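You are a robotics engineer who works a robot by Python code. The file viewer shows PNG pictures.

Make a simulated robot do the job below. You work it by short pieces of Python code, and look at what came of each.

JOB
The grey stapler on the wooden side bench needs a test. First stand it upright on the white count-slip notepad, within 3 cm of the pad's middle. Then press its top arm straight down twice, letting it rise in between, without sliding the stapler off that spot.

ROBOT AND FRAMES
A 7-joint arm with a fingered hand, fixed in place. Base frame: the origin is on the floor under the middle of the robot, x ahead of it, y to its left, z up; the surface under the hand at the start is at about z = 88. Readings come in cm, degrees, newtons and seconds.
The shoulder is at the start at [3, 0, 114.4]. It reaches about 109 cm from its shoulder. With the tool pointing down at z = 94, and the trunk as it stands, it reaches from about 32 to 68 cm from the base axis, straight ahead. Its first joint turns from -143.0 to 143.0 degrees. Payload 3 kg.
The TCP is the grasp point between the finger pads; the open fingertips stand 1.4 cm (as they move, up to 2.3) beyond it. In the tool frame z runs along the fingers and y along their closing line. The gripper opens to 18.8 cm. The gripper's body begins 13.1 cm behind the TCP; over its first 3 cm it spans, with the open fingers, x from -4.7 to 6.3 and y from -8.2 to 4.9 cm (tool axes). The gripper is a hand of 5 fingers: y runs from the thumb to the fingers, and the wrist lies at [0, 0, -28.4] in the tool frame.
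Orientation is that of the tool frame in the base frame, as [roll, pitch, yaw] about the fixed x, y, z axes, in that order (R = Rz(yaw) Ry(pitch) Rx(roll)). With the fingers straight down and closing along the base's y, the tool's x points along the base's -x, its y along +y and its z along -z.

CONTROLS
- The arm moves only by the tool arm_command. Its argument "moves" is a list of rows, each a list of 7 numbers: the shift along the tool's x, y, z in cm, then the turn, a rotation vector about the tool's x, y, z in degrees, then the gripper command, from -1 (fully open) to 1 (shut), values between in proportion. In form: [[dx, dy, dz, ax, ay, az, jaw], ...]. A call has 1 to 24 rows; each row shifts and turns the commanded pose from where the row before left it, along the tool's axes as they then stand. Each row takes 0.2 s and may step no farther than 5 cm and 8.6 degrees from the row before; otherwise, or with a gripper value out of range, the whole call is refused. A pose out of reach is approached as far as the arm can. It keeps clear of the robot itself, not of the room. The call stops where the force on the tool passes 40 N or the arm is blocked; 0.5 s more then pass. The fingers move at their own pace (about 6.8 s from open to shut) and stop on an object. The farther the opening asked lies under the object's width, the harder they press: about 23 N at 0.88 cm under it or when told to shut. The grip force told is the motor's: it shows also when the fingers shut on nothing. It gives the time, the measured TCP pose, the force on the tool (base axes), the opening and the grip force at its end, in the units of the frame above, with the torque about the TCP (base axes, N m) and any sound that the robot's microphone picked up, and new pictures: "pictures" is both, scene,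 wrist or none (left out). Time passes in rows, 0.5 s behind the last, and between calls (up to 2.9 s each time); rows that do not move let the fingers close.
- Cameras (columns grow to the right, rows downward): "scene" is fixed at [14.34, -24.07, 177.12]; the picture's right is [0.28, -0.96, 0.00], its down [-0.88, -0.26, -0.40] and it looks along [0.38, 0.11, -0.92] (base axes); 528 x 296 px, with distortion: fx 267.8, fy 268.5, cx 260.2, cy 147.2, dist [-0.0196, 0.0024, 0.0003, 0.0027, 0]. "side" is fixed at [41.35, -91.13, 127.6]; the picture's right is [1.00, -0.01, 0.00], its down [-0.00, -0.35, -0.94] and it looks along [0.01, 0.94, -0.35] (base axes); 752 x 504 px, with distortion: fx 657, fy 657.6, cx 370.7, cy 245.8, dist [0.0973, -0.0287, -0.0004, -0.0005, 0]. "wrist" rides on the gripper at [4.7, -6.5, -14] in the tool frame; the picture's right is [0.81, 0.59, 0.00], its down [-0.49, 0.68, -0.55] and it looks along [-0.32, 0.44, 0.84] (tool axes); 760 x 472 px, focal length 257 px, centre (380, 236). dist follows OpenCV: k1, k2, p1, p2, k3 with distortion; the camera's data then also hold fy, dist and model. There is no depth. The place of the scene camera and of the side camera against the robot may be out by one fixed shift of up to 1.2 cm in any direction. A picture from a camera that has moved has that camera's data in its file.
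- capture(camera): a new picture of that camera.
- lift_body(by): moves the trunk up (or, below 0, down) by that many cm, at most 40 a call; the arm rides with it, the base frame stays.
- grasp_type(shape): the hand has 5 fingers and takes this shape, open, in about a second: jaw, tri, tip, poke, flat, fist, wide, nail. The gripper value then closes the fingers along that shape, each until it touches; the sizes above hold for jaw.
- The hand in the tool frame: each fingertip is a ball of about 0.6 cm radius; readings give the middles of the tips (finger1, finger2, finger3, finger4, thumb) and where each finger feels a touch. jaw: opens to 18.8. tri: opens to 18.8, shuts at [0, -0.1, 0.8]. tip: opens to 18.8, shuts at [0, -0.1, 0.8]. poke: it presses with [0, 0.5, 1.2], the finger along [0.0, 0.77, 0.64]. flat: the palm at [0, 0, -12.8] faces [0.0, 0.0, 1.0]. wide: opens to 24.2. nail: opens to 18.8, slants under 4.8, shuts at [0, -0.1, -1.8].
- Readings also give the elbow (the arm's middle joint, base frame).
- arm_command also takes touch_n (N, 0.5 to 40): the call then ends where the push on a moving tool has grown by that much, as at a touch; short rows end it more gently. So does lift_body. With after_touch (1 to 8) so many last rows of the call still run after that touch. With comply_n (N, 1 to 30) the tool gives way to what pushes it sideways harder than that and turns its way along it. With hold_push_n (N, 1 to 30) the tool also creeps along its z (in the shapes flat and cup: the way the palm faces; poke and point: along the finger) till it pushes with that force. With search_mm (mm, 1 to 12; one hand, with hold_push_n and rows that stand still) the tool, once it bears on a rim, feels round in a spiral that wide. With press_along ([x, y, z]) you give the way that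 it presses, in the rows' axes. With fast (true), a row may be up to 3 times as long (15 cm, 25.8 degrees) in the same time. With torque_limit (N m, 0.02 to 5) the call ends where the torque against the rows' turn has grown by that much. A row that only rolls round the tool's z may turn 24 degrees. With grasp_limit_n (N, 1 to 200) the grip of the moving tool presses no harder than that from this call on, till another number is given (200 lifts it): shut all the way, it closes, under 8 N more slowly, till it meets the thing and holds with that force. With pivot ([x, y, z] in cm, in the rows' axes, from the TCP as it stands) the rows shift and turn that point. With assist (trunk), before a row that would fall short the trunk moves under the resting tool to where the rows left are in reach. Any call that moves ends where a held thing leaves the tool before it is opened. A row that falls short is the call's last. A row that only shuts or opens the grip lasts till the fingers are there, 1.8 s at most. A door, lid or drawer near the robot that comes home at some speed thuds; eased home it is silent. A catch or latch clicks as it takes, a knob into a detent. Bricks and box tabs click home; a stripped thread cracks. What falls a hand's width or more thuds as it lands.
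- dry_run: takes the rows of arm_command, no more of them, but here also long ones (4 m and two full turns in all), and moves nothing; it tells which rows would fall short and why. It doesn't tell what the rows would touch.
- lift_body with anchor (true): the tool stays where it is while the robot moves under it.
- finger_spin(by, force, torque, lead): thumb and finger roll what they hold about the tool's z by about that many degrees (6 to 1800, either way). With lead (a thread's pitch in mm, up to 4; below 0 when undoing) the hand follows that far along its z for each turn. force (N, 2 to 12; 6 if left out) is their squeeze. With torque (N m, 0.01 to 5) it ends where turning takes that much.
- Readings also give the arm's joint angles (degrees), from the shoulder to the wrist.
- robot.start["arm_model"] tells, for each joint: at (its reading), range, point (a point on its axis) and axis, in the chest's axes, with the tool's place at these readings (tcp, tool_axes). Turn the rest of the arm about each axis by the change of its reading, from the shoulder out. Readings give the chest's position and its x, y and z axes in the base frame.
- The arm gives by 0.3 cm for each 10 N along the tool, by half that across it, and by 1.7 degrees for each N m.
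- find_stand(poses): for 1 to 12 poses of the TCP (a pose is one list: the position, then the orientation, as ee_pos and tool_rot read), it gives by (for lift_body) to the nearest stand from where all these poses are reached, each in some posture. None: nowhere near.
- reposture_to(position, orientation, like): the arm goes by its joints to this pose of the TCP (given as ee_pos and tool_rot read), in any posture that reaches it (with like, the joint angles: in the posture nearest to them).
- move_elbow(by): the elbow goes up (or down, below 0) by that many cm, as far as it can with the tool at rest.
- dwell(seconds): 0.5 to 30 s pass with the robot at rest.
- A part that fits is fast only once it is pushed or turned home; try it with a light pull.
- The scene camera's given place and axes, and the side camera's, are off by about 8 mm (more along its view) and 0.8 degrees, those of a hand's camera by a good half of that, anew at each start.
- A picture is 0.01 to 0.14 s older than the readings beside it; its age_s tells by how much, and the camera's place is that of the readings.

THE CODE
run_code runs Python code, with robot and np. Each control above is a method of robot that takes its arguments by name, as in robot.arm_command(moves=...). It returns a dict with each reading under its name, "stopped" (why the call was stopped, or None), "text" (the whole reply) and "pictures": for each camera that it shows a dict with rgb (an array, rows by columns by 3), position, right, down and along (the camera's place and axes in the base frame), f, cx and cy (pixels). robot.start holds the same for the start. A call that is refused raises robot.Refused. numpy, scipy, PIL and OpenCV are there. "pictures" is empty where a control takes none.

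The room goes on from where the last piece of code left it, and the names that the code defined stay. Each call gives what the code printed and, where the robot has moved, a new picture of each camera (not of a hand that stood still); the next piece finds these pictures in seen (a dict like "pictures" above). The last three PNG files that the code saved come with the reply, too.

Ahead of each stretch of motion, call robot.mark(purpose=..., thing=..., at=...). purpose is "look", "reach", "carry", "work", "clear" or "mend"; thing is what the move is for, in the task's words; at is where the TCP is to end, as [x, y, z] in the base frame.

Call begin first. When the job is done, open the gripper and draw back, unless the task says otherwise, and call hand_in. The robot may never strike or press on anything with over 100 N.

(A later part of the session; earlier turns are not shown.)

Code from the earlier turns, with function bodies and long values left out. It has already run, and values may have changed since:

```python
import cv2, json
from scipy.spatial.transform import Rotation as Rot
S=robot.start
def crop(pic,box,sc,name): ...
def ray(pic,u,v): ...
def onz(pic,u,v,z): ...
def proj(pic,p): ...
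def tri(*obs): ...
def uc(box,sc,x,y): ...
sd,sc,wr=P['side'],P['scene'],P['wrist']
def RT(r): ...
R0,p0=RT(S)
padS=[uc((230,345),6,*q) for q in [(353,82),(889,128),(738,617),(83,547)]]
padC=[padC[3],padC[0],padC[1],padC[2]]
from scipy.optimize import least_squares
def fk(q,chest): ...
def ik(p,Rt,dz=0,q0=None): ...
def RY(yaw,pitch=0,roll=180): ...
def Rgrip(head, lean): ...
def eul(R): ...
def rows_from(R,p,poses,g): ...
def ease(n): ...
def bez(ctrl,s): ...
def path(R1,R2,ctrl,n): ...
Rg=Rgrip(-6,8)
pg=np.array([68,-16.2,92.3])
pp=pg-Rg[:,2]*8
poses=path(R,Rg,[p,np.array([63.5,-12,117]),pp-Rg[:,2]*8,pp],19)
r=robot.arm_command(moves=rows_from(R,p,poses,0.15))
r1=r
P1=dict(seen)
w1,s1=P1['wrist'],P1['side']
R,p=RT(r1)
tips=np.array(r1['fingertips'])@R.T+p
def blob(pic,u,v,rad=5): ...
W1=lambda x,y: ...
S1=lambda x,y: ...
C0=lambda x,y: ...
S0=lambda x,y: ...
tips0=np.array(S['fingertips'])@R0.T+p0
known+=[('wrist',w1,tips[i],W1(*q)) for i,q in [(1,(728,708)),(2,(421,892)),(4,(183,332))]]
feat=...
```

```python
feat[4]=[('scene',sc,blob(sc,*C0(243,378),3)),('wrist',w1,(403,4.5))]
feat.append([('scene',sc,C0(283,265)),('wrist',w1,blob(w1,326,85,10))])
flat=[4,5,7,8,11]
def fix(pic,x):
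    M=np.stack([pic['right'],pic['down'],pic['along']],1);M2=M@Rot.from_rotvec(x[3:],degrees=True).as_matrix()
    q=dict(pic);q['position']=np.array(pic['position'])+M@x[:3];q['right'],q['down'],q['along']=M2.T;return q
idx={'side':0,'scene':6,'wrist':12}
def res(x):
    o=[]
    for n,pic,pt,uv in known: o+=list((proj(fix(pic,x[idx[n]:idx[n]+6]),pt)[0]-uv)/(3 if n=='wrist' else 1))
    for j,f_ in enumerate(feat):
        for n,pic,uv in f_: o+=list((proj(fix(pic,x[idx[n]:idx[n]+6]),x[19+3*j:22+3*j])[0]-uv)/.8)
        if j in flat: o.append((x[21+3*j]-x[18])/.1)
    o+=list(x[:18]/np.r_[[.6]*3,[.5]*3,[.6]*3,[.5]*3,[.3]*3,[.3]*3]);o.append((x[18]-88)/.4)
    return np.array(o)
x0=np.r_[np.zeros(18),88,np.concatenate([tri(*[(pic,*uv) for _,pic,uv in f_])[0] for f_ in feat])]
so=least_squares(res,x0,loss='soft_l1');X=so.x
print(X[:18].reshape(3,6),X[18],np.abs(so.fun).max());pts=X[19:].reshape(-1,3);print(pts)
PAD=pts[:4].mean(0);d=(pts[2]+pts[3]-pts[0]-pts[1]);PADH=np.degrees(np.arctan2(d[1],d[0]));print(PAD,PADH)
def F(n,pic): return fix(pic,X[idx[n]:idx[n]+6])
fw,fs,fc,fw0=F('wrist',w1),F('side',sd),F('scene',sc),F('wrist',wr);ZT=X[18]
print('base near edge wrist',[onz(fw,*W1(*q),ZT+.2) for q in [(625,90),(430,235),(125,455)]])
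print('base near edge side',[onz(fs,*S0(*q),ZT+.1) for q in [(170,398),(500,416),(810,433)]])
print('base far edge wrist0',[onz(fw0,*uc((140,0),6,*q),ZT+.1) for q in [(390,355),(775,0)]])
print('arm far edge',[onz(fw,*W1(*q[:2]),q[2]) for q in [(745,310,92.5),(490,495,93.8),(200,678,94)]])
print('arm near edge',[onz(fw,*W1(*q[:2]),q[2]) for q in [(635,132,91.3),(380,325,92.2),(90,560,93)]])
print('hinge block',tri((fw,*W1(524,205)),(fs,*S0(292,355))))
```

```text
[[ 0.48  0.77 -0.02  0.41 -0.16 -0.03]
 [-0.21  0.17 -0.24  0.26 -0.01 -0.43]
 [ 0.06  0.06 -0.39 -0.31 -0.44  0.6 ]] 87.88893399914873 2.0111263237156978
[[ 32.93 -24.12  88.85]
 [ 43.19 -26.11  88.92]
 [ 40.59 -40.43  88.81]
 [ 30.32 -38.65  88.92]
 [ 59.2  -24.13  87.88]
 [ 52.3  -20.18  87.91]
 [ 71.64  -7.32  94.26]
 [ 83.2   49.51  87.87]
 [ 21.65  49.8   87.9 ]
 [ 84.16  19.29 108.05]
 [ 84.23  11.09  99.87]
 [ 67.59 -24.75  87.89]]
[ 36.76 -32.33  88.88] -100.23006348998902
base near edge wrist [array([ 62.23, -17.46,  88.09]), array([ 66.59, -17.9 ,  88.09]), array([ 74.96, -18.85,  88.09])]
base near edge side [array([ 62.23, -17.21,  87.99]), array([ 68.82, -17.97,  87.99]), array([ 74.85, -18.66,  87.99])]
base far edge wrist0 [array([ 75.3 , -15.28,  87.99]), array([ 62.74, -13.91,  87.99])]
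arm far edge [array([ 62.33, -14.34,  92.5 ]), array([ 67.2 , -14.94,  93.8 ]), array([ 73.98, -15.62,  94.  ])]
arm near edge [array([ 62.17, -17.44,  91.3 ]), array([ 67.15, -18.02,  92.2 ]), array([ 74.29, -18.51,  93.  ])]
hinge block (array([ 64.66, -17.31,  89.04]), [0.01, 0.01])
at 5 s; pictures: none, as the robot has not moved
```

```python
SC=np.array([68.6,-16.33,ZT]);HD=-6.3
h=np.array([np.cos(np.radians(HD)),np.sin(np.radians(HD)),0]);nn=np.array([-h[1],h[0],0])
def prof(pic,uv,off):
    o,rr=ray(pic,*uv);t=(off-(o-SC)@nn)/(rr@nn);q=o+t*rr;return np.array([(q-SC)@h,q[2]])
print('arm lower edge',[prof(fs,S1(*q),-1.55) for q in [(345,783),(435,776),(560,767),(680,758),(790,749)]])
print('arm top (off +0.7)',[prof(fs,S1(*q),0.7) for q in [(335,710),(435,690),(540,677),(640,674),(720,679),(775,686)]])
print('magazine lower',[prof(fs,S1(*q),-1.) for q in [(440,800),(795,779)]])
print('base ends',prof(fs,S1(306,830),1.),prof(fs,S1(806,868),-1.))
print('anvil',prof(fs,S1(660,835),0),prof(fs,S1(775,840),0))
print('arm ends',prof(fs,S1(320,735),1.),prof(fs,S1(802,720),-1.))
print('wrist ends',(onz(fw,*W1(725,140),ZT+.5)-SC)@h,(onz(fw,*W1(112,510),ZT+.5)-SC)@h)
```

```text
arm lower edge [array([-6.68, 90.8 ]), array([-4.  , 91.18]), array([-0.34, 91.68]), array([ 3.1 , 92.17]), array([ 6.2 , 92.64])]
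arm top (off +0.7) [array([-6.84, 92.26]), array([-3.83, 93.1 ]), array([-0.71, 93.69]), array([ 2.24, 93.93]), array([ 4.6 , 93.87]), array([ 6.23, 93.72])]
magazine lower [array([-3.68, 90.11]), array([ 6.65, 91.4 ])]
base ends [-7.4  87.85] [ 7.34 88.42]
anvil [ 3.25 88.79] [ 6.65 88.82]
arm ends [-7.19 91.24] [ 6.6  93.36]
wrist ends -7.261473442075033 7.641509468559431
at 5 s; pictures: none, as the robot has not moved
```

```python
Rg=Rgrip(HD,8);pg=SC-0.5*h+0.2*nn;pg[2]=93.25
robot.mark(purpose='reach',thing='grey stapler',at=[float(x) for x in pg])
R,p=RT(r1)
poses=path(R,Rg,[p,pg],8)
r=robot.arm_command(moves=rows_from(R,p,poses,0.38));print(r['text']);print(pg,eul(Rg))
def tipsb(r):
    R,p=RT(r);return np.array(r['fingertips'])@R.T+p
t=tipsb(r);print(np.c_[(t-SC)@h,(t-SC)@nn,t[:,2]])
```

```text
time_s: 7.0
ee_pos: [68.17, -16.07, 93.31]
tool_rot: [-179.8, 8.4, 173.5]
ft_force: [-1.5, 0.2, -0.1]
torque: [-0.02, -0.03, 0.01]
grip_width: 5.81
finger_force: 0.1
shape: tri
fingertips: [[13.88, -4.47, -1.93], [2.09, 2.93, 0.75], [-2.09, 2.94, 0.82], [-13.92, -4.48, -1.95], [-0.01, -3.53, 0.68]]
joint angles: [19.2, 27.3, -3.5, 5.7, 1.8, 22.2, -96.4]
elbow: [45.31, -11.29, 133.37]
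joints allow a turn about the tool's z of: [280.0, -80.0]
trunk travel left (down, up): [-25.2, 23.8]
chest position: [-0.02, -0.09, 122.93]
chest axes: [[1.0, 0.0, 0.0], [0.0, 1.0, -0.0001], [0.0, 0.0001, 1.0]]
[ 68.12 -16.08  93.25] [np.float64(-179.99999999999997), np.float64(7.999999999999998), np.float64(173.70000000000002)]
[[-14.49  -4.2   93.21]
 [ -2.4    3.15  92.25]
 [  1.74   3.14  92.79]
 [ 13.01  -4.31  97.29]
 [ -0.36  -3.32  92.65]]
at 7 s; pictures: scene, wrist, side
```

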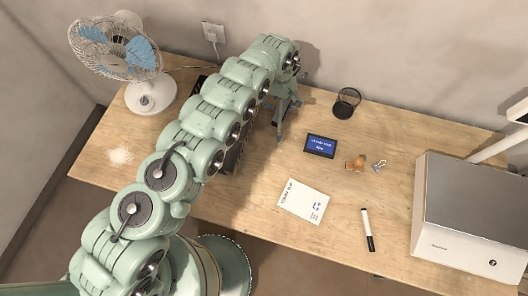

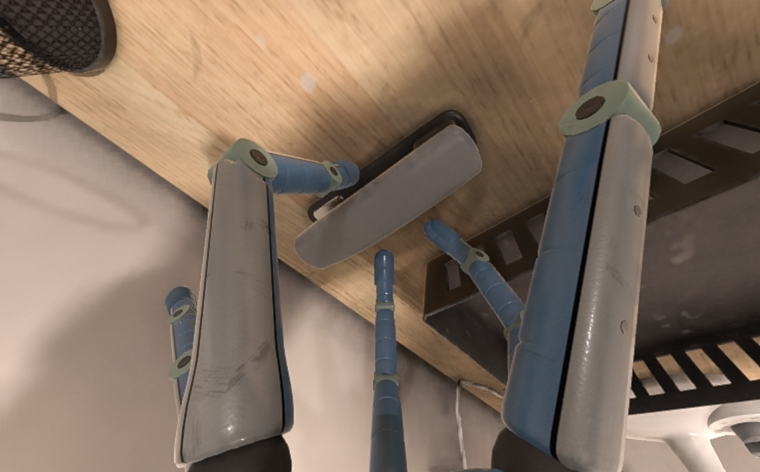

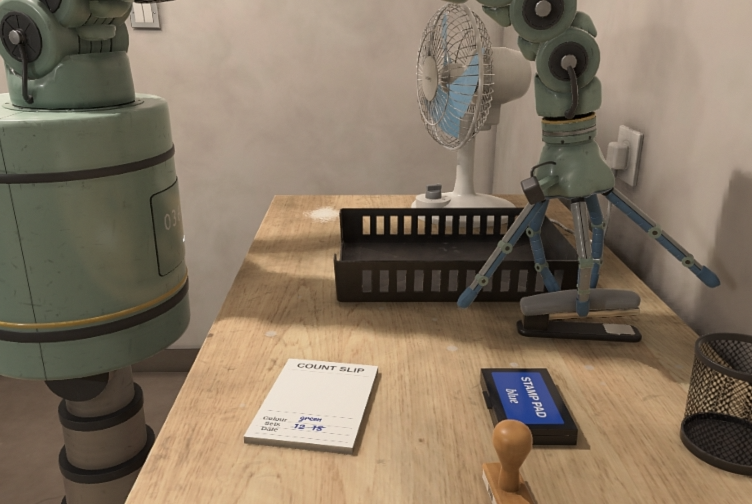

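```python
r=robot.arm_command(moves=[[0,0,0,0,0,0,1],[0,0,0,0,0,0,1]],grasp_limit_n=15,pictures='both');print(r['text'])
t=tipsb(r);print(np.c_[(t-SC)@h,(t-SC)@nn,t[:,2]])
rg_=r
crop(r['pictures']['wrist'],(280,95,500,295),4,'a.png')
s2=robot.capture(camera='side')['pictures']['side'];crop(s2,(500,250,680,360),6,'b.png')
```

```text
time_s: 9.2
ee_pos: [68.19, -16.05, 93.3]
tool_rot: [-179.9, 8.5, 173.4]
ft_force: [0.2, 0.7, -0.5]
mean force: [0.06, 0.35, 0.07]
torque: [0.01, 0.0, 0.02]
grip_width: 3.48
finger_force: 14.9
shape: tri
fingertips: [[11.29, -3.78, 0.23], [1.14, 1.58, 0.71], [-1.08, 1.44, 0.6], [-11.35, -3.71, 0.03], [0.01, -2.66, 0.68]]
touch: [-, [1.07, 1.09, 0.75], [-1.09, 1.22, 0.69], -, [0.03, -2.45, 0.76]]
joint angles: [19.2, 27.3, -3.5, 5.8, 1.9, 22.2, -96.4]
elbow: [45.19, -11.08, 133.2]
joints allow a turn about the tool's z of: [280.0, -80.0]
trunk travel left (down, up): [-25.2, 23.8]
chest position: [-0.01, -0.1, 122.93]
chest axes: [[1.0, 0.0, -0.0001], [0.0, 1.0, 0.0], [0.0001, 0.0, 1.0]]
[[-11.59  -3.49  91.41]
 [ -1.45   1.82  92.43]
 [  0.73   1.67  92.86]
 [ 10.77  -3.54  94.95]
 [ -0.36  -2.43  92.63]]
at 9 s; pictures: scene, wrist, side, a.png, b.png
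```

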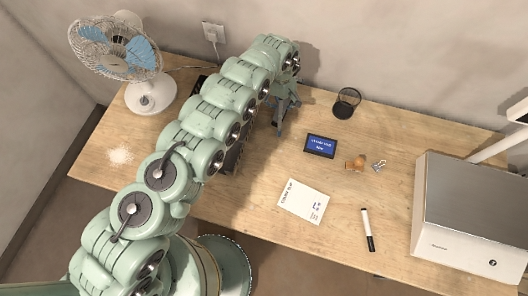

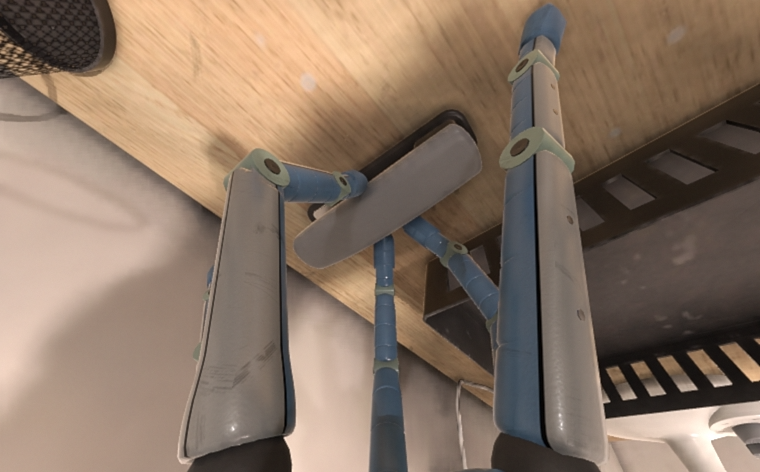

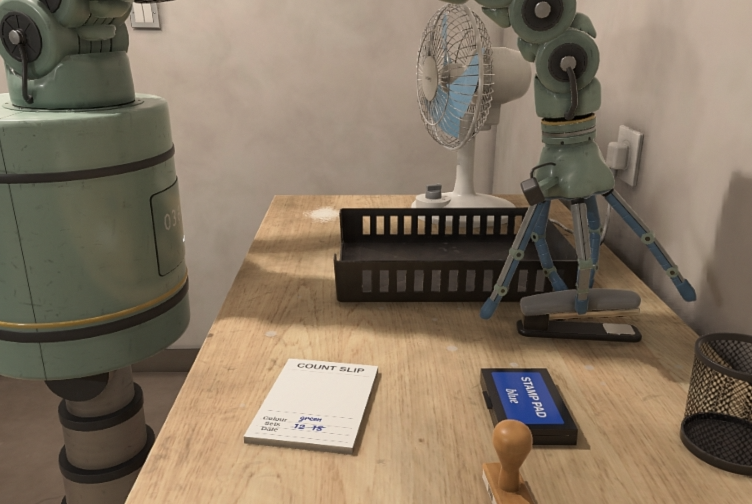

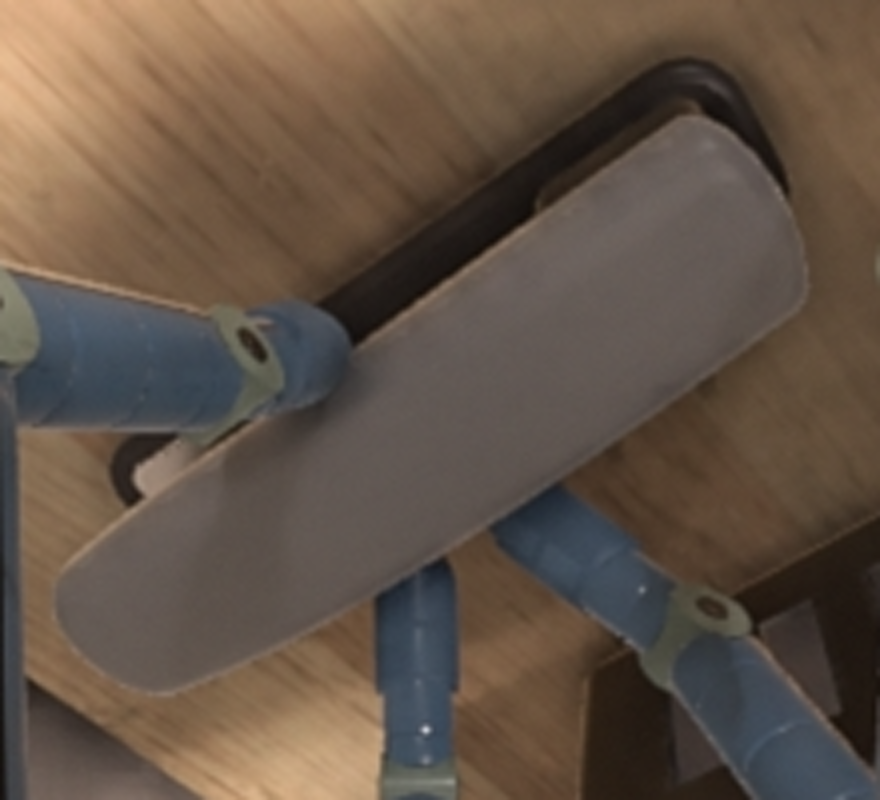

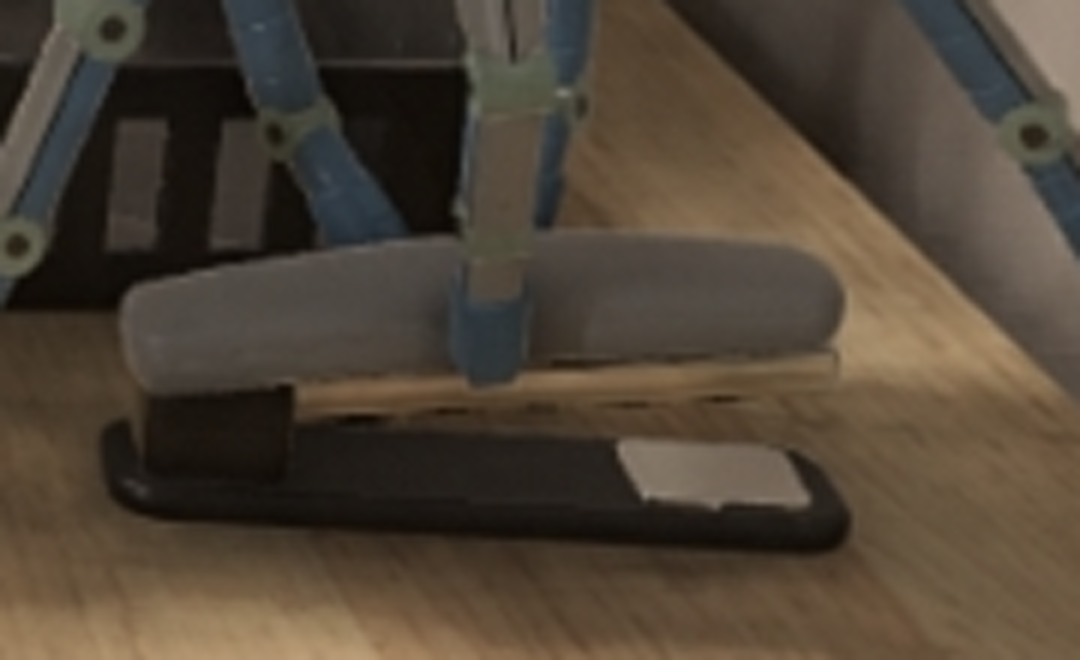

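```python
Rq,pq=RT(rg_)
Rz=Rot.from_euler('z',PADH-HD,degrees=True).as_matrix()
Rpl=Rz@Rq;ppl=PAD+Rz@(pq-SC)
print(ppl,eul(Rpl))
robot.mark(purpose='carry',thing='grey stapler',at=[float(x) for x in ppl])
poses=path(Rq,Rq,[pq,pq+[0,0,2.5],pq+[-0.8,-0.2,4]],6)
r=robot.arm_command(moves=rows_from(Rq,pq,poses,1),pictures='wrist');print(r['text'])
crop(r['pictures']['wrist'],(280,95,500,295),4,'a.png')
s2=robot.capture(camera='side')['pictures']['side'];crop(s2,(500,230,680,340),6,'b.png')
```

```text
[ 37.07 -31.94  94.29] [np.float64(-179.9), np.float64(8.500000000000005), np.float64(79.46993651001098)]
time_s: 10.9
ee_pos: [67.37, -16.1, 97.22]
tool_rot: [-179.9, 8.5, 173.4]
ft_force: [0.3, -0.3, -1.2]
torque: [0.04, 0.01, -0.02]
grip_width: 3.48
finger_force: 15.2
shape: tri
fingertips: [[11.73, -3.79, -0.22], [1.14, 1.58, 0.71], [-1.08, 1.44, 0.6], [-10.33, -3.33, 0.53], [0.01, -2.66, 0.68]]
touch: [-, [1.08, 1.09, 0.78], [-1.07, 1.17, 0.71], -, [-0.02, -2.37, 0.74]]
joint angles: [19.6, 25.1, -3.5, 7.1, 2.8, 22.6, -97.1]
elbow: [44.21, -11.26, 137.06]
joints allow a turn about the tool's z of: [280.0, -80.0]
trunk travel left (down, up): [-25.2, 23.8]
chest position: [-0.02, -0.1, 122.93]
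chest axes: [[1.0, 0.0, 0.0], [0.0, 1.0, 0.0], [0.0, 0.0, 1.0]]
at 11 s; pictures: scene, wrist, side, a.png, b.png
```

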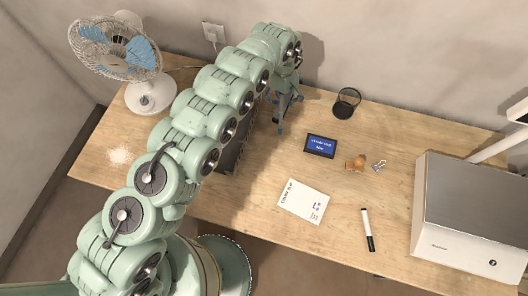

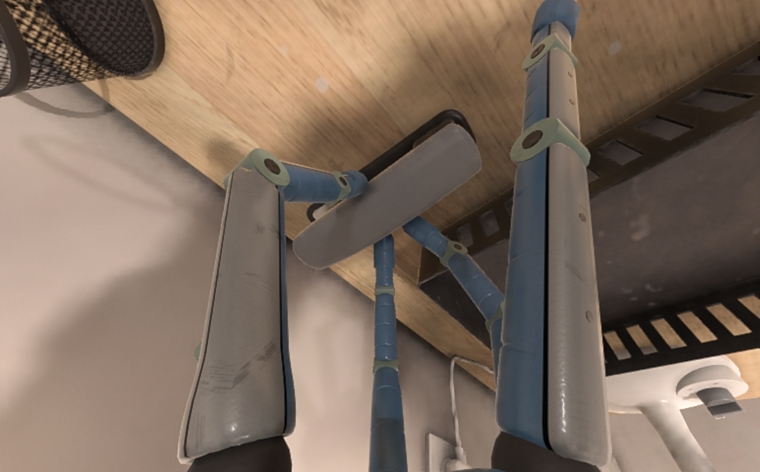

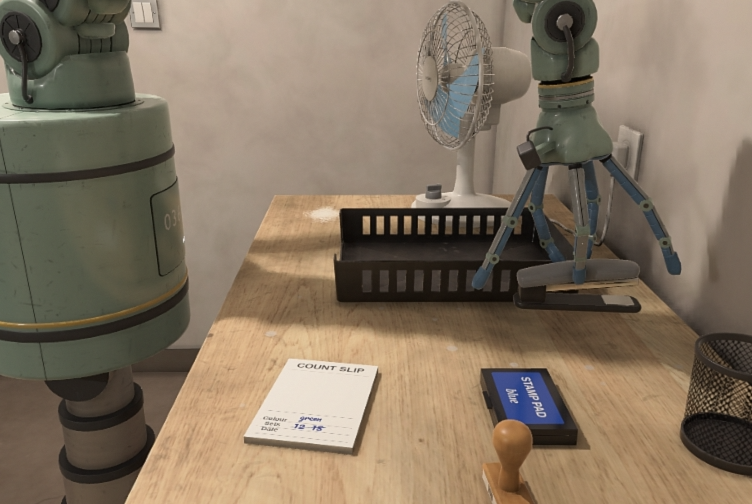

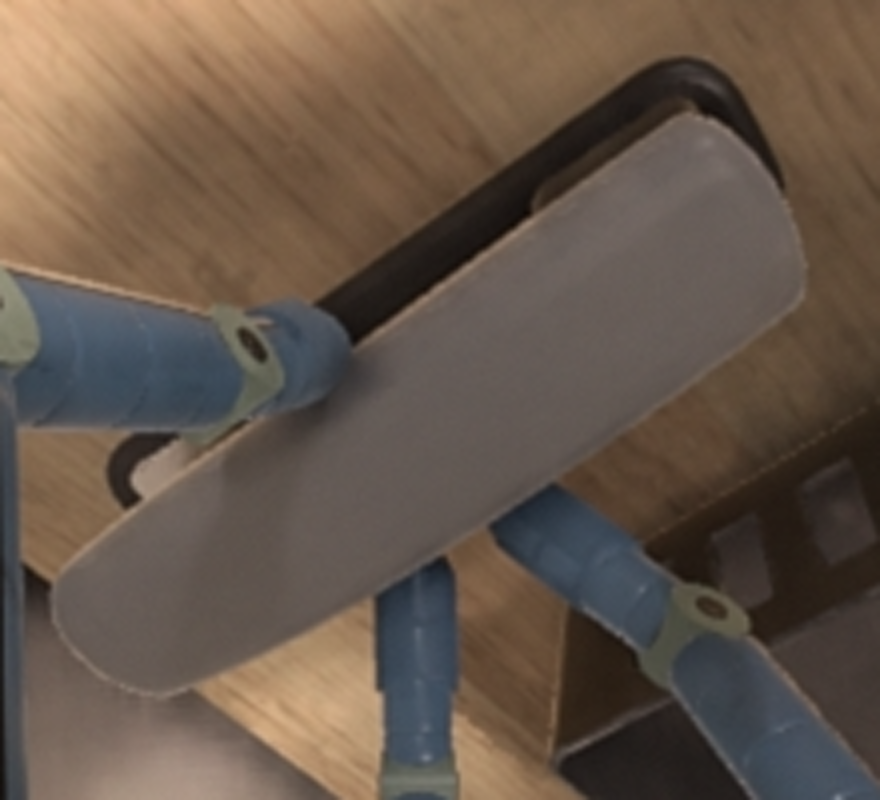

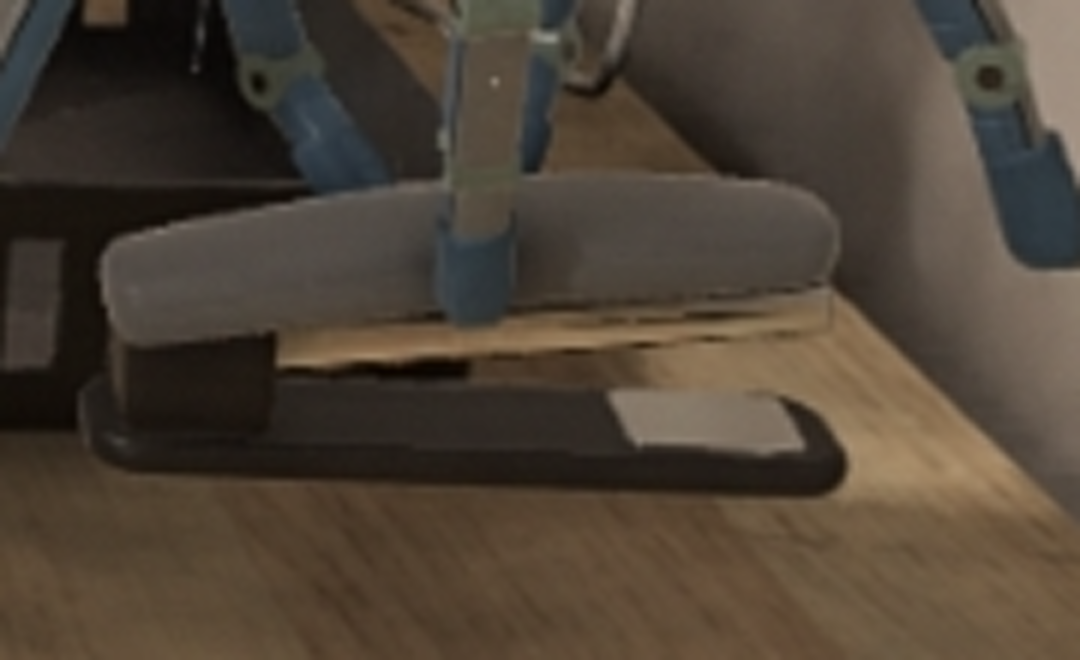

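```python
R,p=RT(r);pe=ppl+[0,0,1.5]
poses=path(R,Rpl,[p,np.array([59,-21,101]),pe+[3,2,6],pe],21)
rows=rows_from(R,p,poses,1)
d=robot.dry_run(moves=rows);print(d['text'])
if 'every row is in reach' in d['text']:
    r=robot.arm_command(moves=rows,pictures='wrist');print(r['text']);print(pe,eul(Rpl))
    w3=r['pictures']['wrist'];crop(w3,(230,45,550,345),3,'a.png')
    s3=robot.capture(camera='side')['pictures']['side'];crop(s3,(230,300,400,470),6,'b.png')
```

```text
every row is in reach
fingertips at the last pose, as now bent (base frame): [[35.5, -20.1, 94.3], [38.9, -31.5, 95.1], [38.5, -33.6, 95.4], [32.1, -41.7, 97.0], [34.5, -31.8, 95.2]]
time_s: 15.7
ee_pos: [37.15, -32.21, 95.87]
tool_rot: [-179.7, 8.4, 79.9]
ft_force: [-0.3, 0.2, -2.7]
torque: [0.01, -0.02, -0.01]
grip_width: 3.47
finger_force: 15.0
shape: tri
fingertips: [[11.73, -3.79, -0.22], [1.09, 1.49, 0.82], [-1.08, 1.44, 0.6], [-10.33, -3.33, 0.53], [0.01, -2.66, 0.68]]
touch: [-, [1.11, 1.2, 0.82], [-1.12, 1.18, 0.65], -, [-0.01, -2.37, 0.73]]
joint angles: [43.3, 15.0, -7.5, 25.1, 5.1, 10.3, -26.6]
elbow: [31.35, -19.87, 144.89]
joints allow a turn about the tool's z of: [220.0, -170.0]
trunk travel left (down, up): [-25.2, 23.8]
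chest position: [-0.02, -0.1, 122.93]
chest axes: [[1.0, 0.0, 0.0], [0.0, 1.0, 0.0], [0.0, 0.0, 1.0]]
[ 37.07 -31.94  95.79] [np.float64(-179.9), np.float64(8.500000000000005), np.float64(79.46993651001098)]
at 16 s; pictures: scene, wrist, side, a.png, b.png
```

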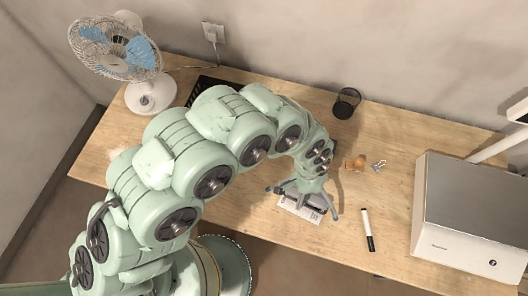

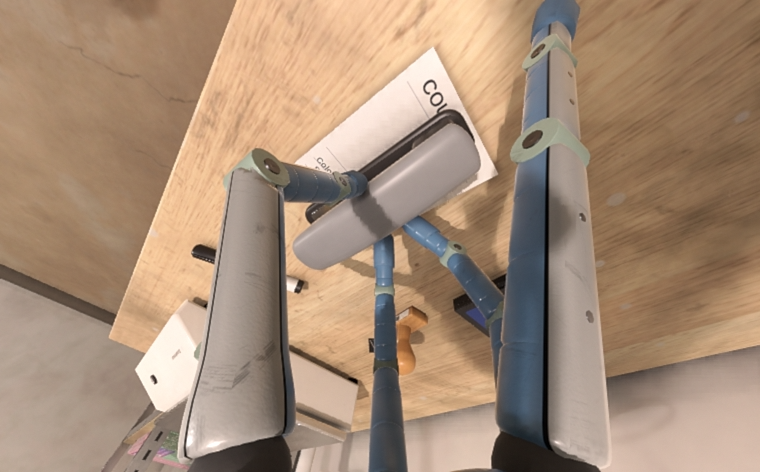

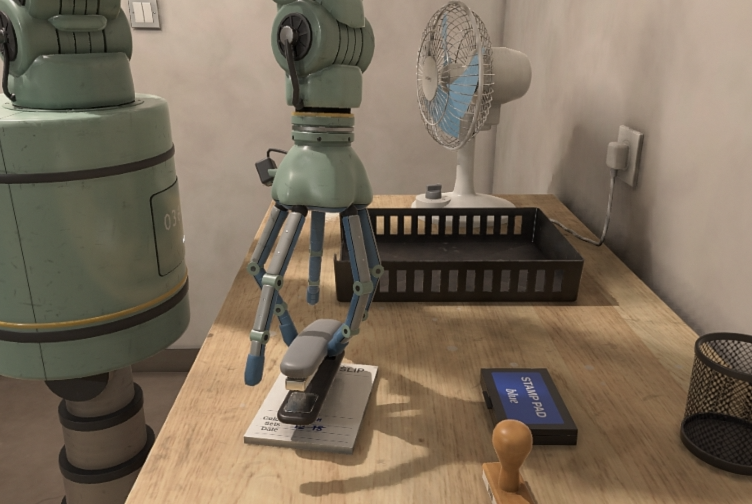

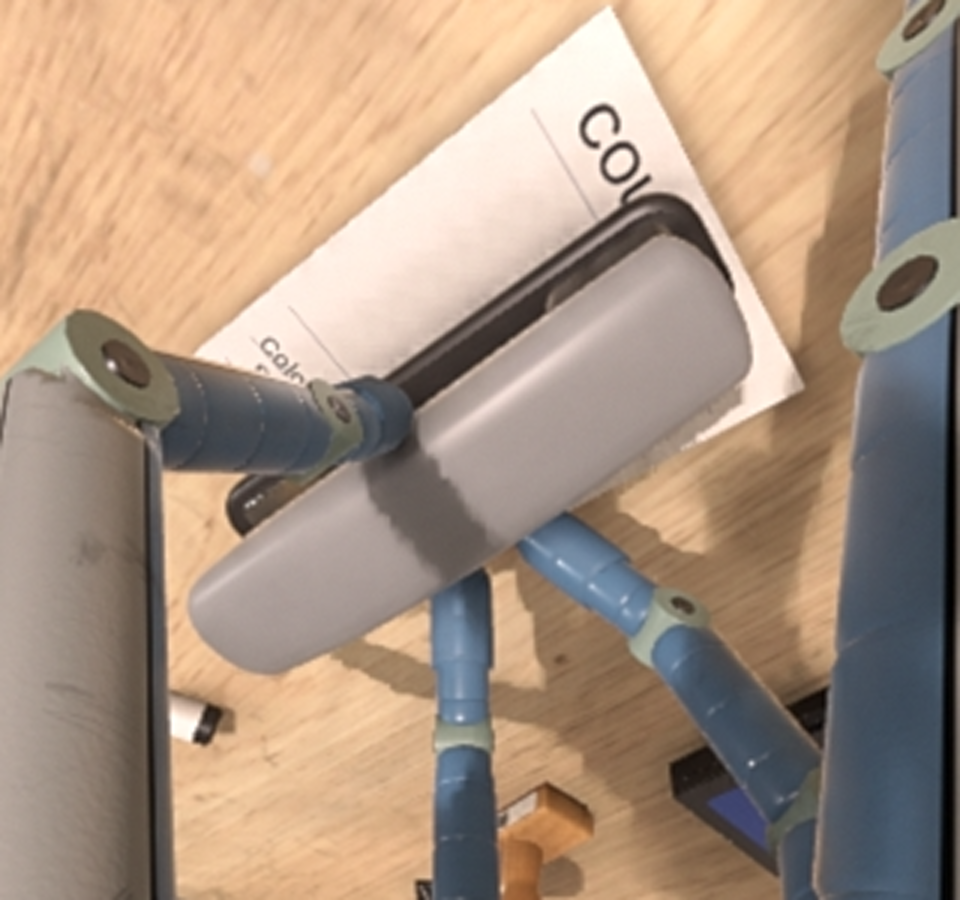

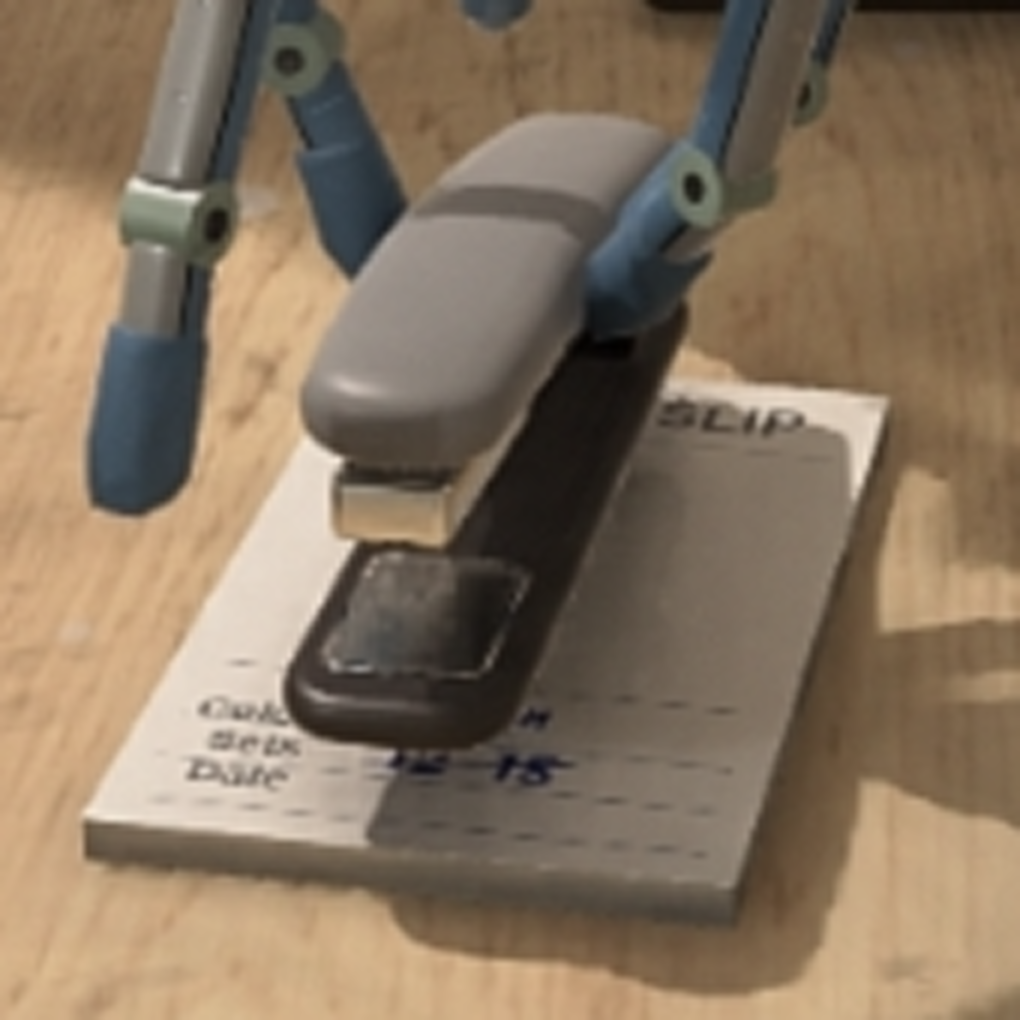

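```python
f3=F('wrist',w3)
cs=[onz(f3,*uc((230,45),3,*q),PAD[2]) for q in [(610,7),(804,389),(194,352)]];print(cs,(cs[1]+cs[2])/2,PAD)
R,p=RT(r)
if np.linalg.norm((cs[1]+cs[2])/2-PAD)<0.8:
    zs=[1.1,0.7,0.4,0.2,0.05,-0.1,-0.25]
    poses=[(R,np.r_[p[:2]+(ppl-p)[:2]*min(1,(i+1)/2),ppl[2]+z]) for i,z in enumerate(zs)]
    r=robot.arm_command(moves=rows_from(R,p,poses,1),touch_n=3,pictures='wrist');print(r['text'])
    w3=r['pictures']['wrist'];crop(w3,(230,45,550,345),3,'a.png')
    s3=robot.capture(camera='side')['pictures']['side'];crop(s3,(230,300,400,470),6,'b.png')
```

```text
[array([ 33.08, -24.18,  88.88]), array([ 43.32, -26.04,  88.88]), array([ 30.59, -37.56,  88.88])] [ 36.96 -31.8   88.88] [ 36.76 -32.33  88.88]
time_s: 17.6
ee_pos: [37.18, -31.76, 94.09]
tool_rot: [-179.7, 8.4, 80.0]
ft_force: [0.4, 0.4, -1.7]
torque: [0.03, -0.01, 0.02]
grip_width: 3.46
finger_force: 14.9
shape: tri
fingertips: [[11.73, -3.79, -0.22], [1.09, 1.49, 0.82], [-1.05, 1.52, 0.82], [-10.33, -3.33, 0.53], [0.01, -2.66, 0.68]]
touch: [-, [1.1, 1.19, 0.81], [-1.11, 1.18, 0.83], -, [0.0, -2.37, 0.76]]
joint angles: [43.1, 15.7, -7.7, 25.3, 5.3, 9.3, -25.9]
elbow: [31.73, -19.61, 143.52]
joints allow a turn about the tool's z of: [220.0, -180.0]
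trunk travel left (down, up): [-25.2, 23.8]
chest position: [-0.01, -0.11, 122.93]
chest axes: [[1.0, 0.0, -0.0001], [0.0, 1.0, 0.0001], [0.0001, -0.0001, 1.0]]
at 18 s; pictures: scene, wrist, side, a.png, b.png
```

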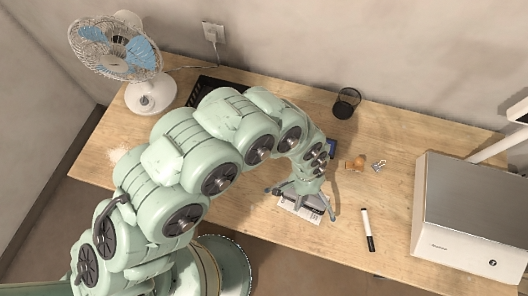

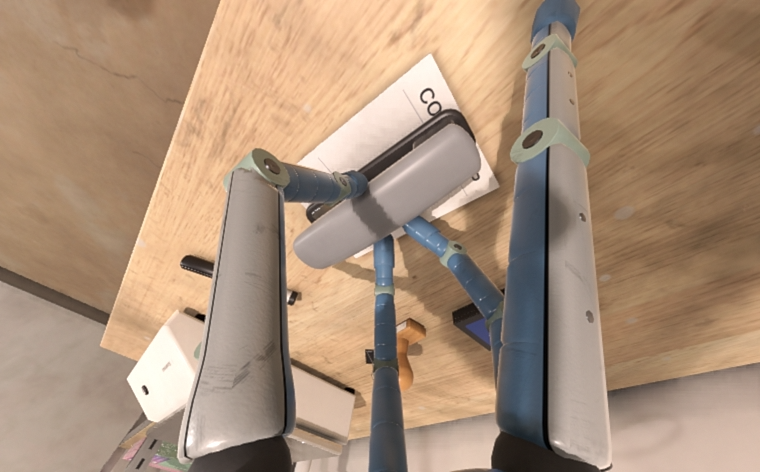

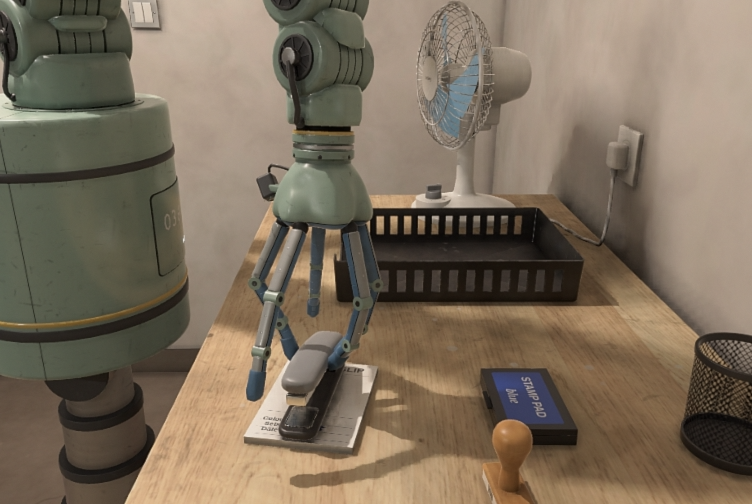

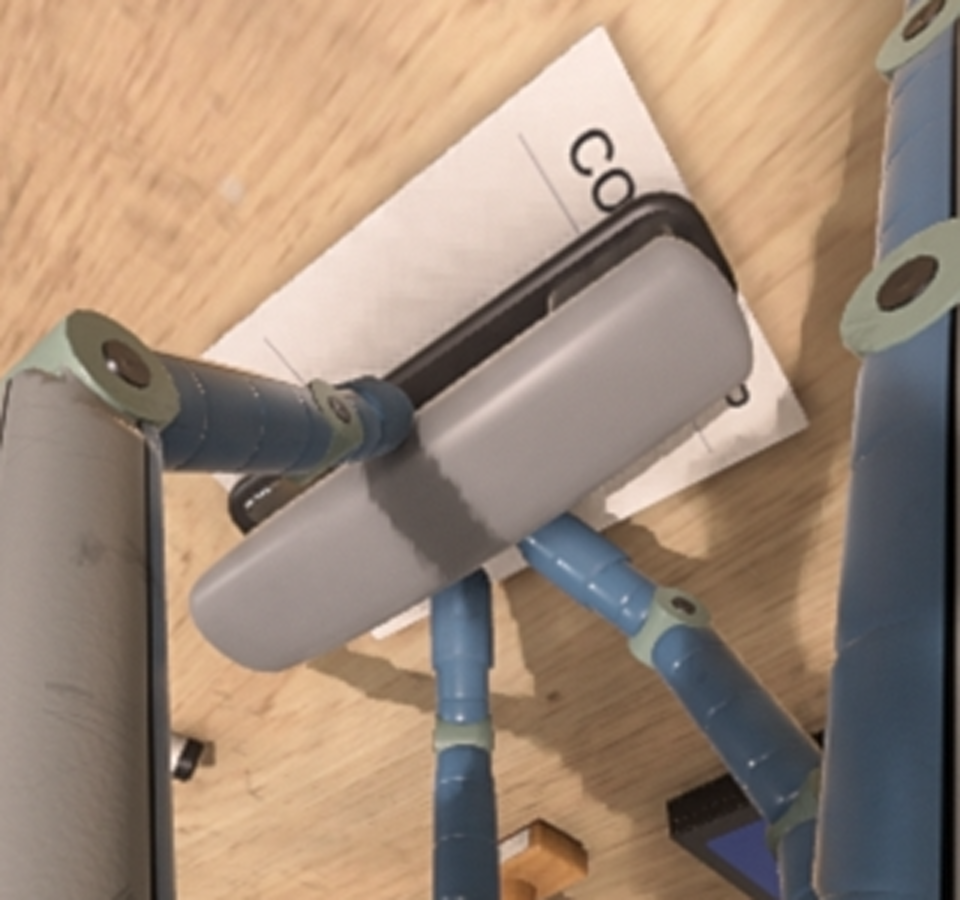

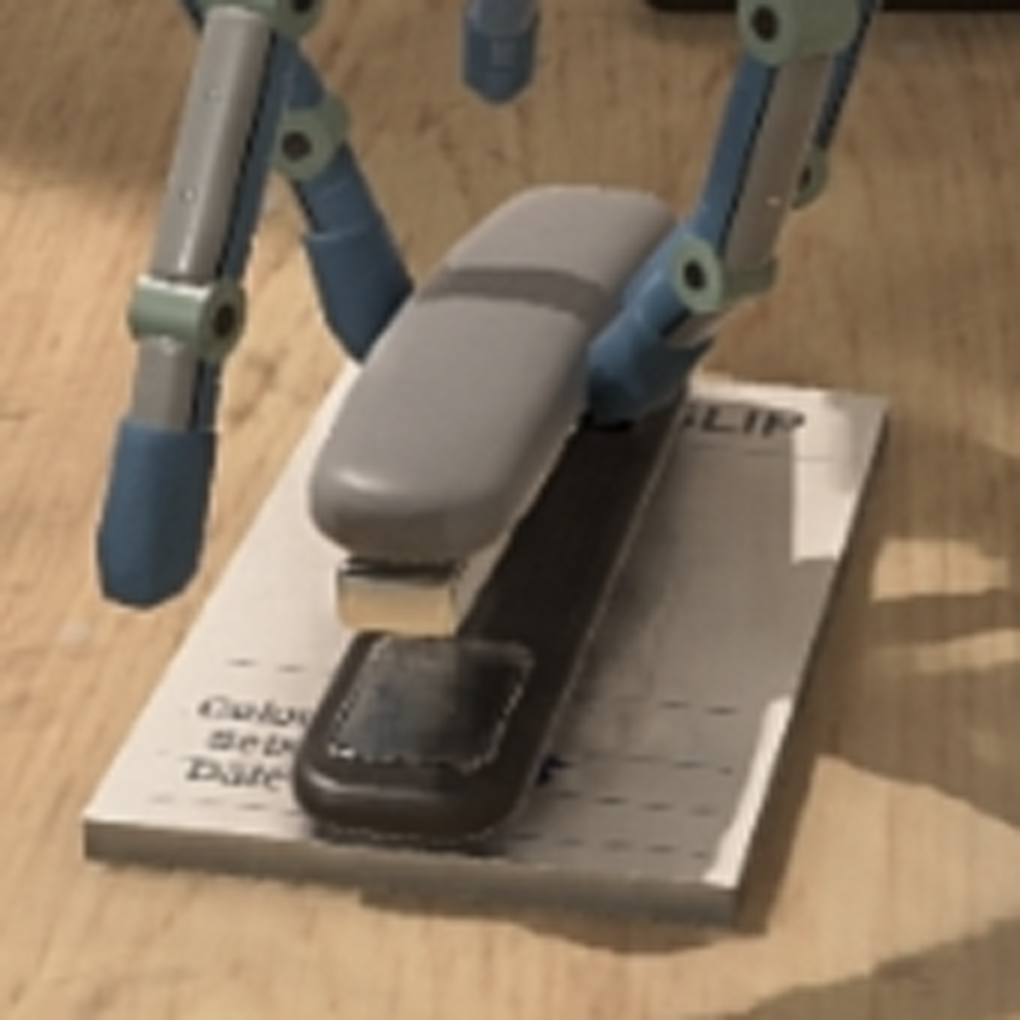

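```python
R,p=RT(r)
poses=[(R,p+[0,0,-z]) for z in (0.12,0.24,0.36)]
r=robot.arm_command(moves=rows_from(R,p,poses,1),touch_n=3,pictures='wrist');print(r['text'])
w3=r['pictures']['wrist'];crop(w3,(230,45,550,345),3,'a.png')
s3=robot.capture(camera='side')['pictures']['side'];crop(s3,(230,300,400,470),6,'b.png')
```

```text
time_s: 18.7
ee_pos: [37.15, -31.78, 94.05]
tool_rot: [-179.7, 8.4, 79.9]
ft_force: [0.5, -0.2, -1.1]
torque: [-0.02, -0.05, -0.02]
grip_width: 3.47
finger_force: 14.7
shape: tri
fingertips: [[11.73, -3.79, -0.22], [1.09, 1.49, 0.82], [-1.05, 1.52, 0.82], [-10.33, -3.33, 0.53], [0.01, -2.66, 0.68]]
touch: [-, [1.11, 1.17, 0.84], [-1.11, 1.17, 0.8], -, [0.02, -2.43, 0.78]]
joint angles: [43.1, 15.8, -7.7, 25.3, 5.2, 9.3, -25.9]
elbow: [31.9, -19.81, 143.45]
joints allow a turn about the tool's z of: [220.0, -180.0]
trunk travel left (down, up): [-25.2, 23.8]
chest position: [-0.01, -0.1, 122.93]
chest axes: [[1.0, 0.0, -0.0001], [0.0, 1.0, 0.0], [0.0001, 0.0, 1.0]]
stopped in row 3: the force on the tool changed by as much as was asked; the commanded pose now lies on the row's line, as far along as the tool got
at 19 s; pictures: scene, wrist, side, a.png, b.png
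```

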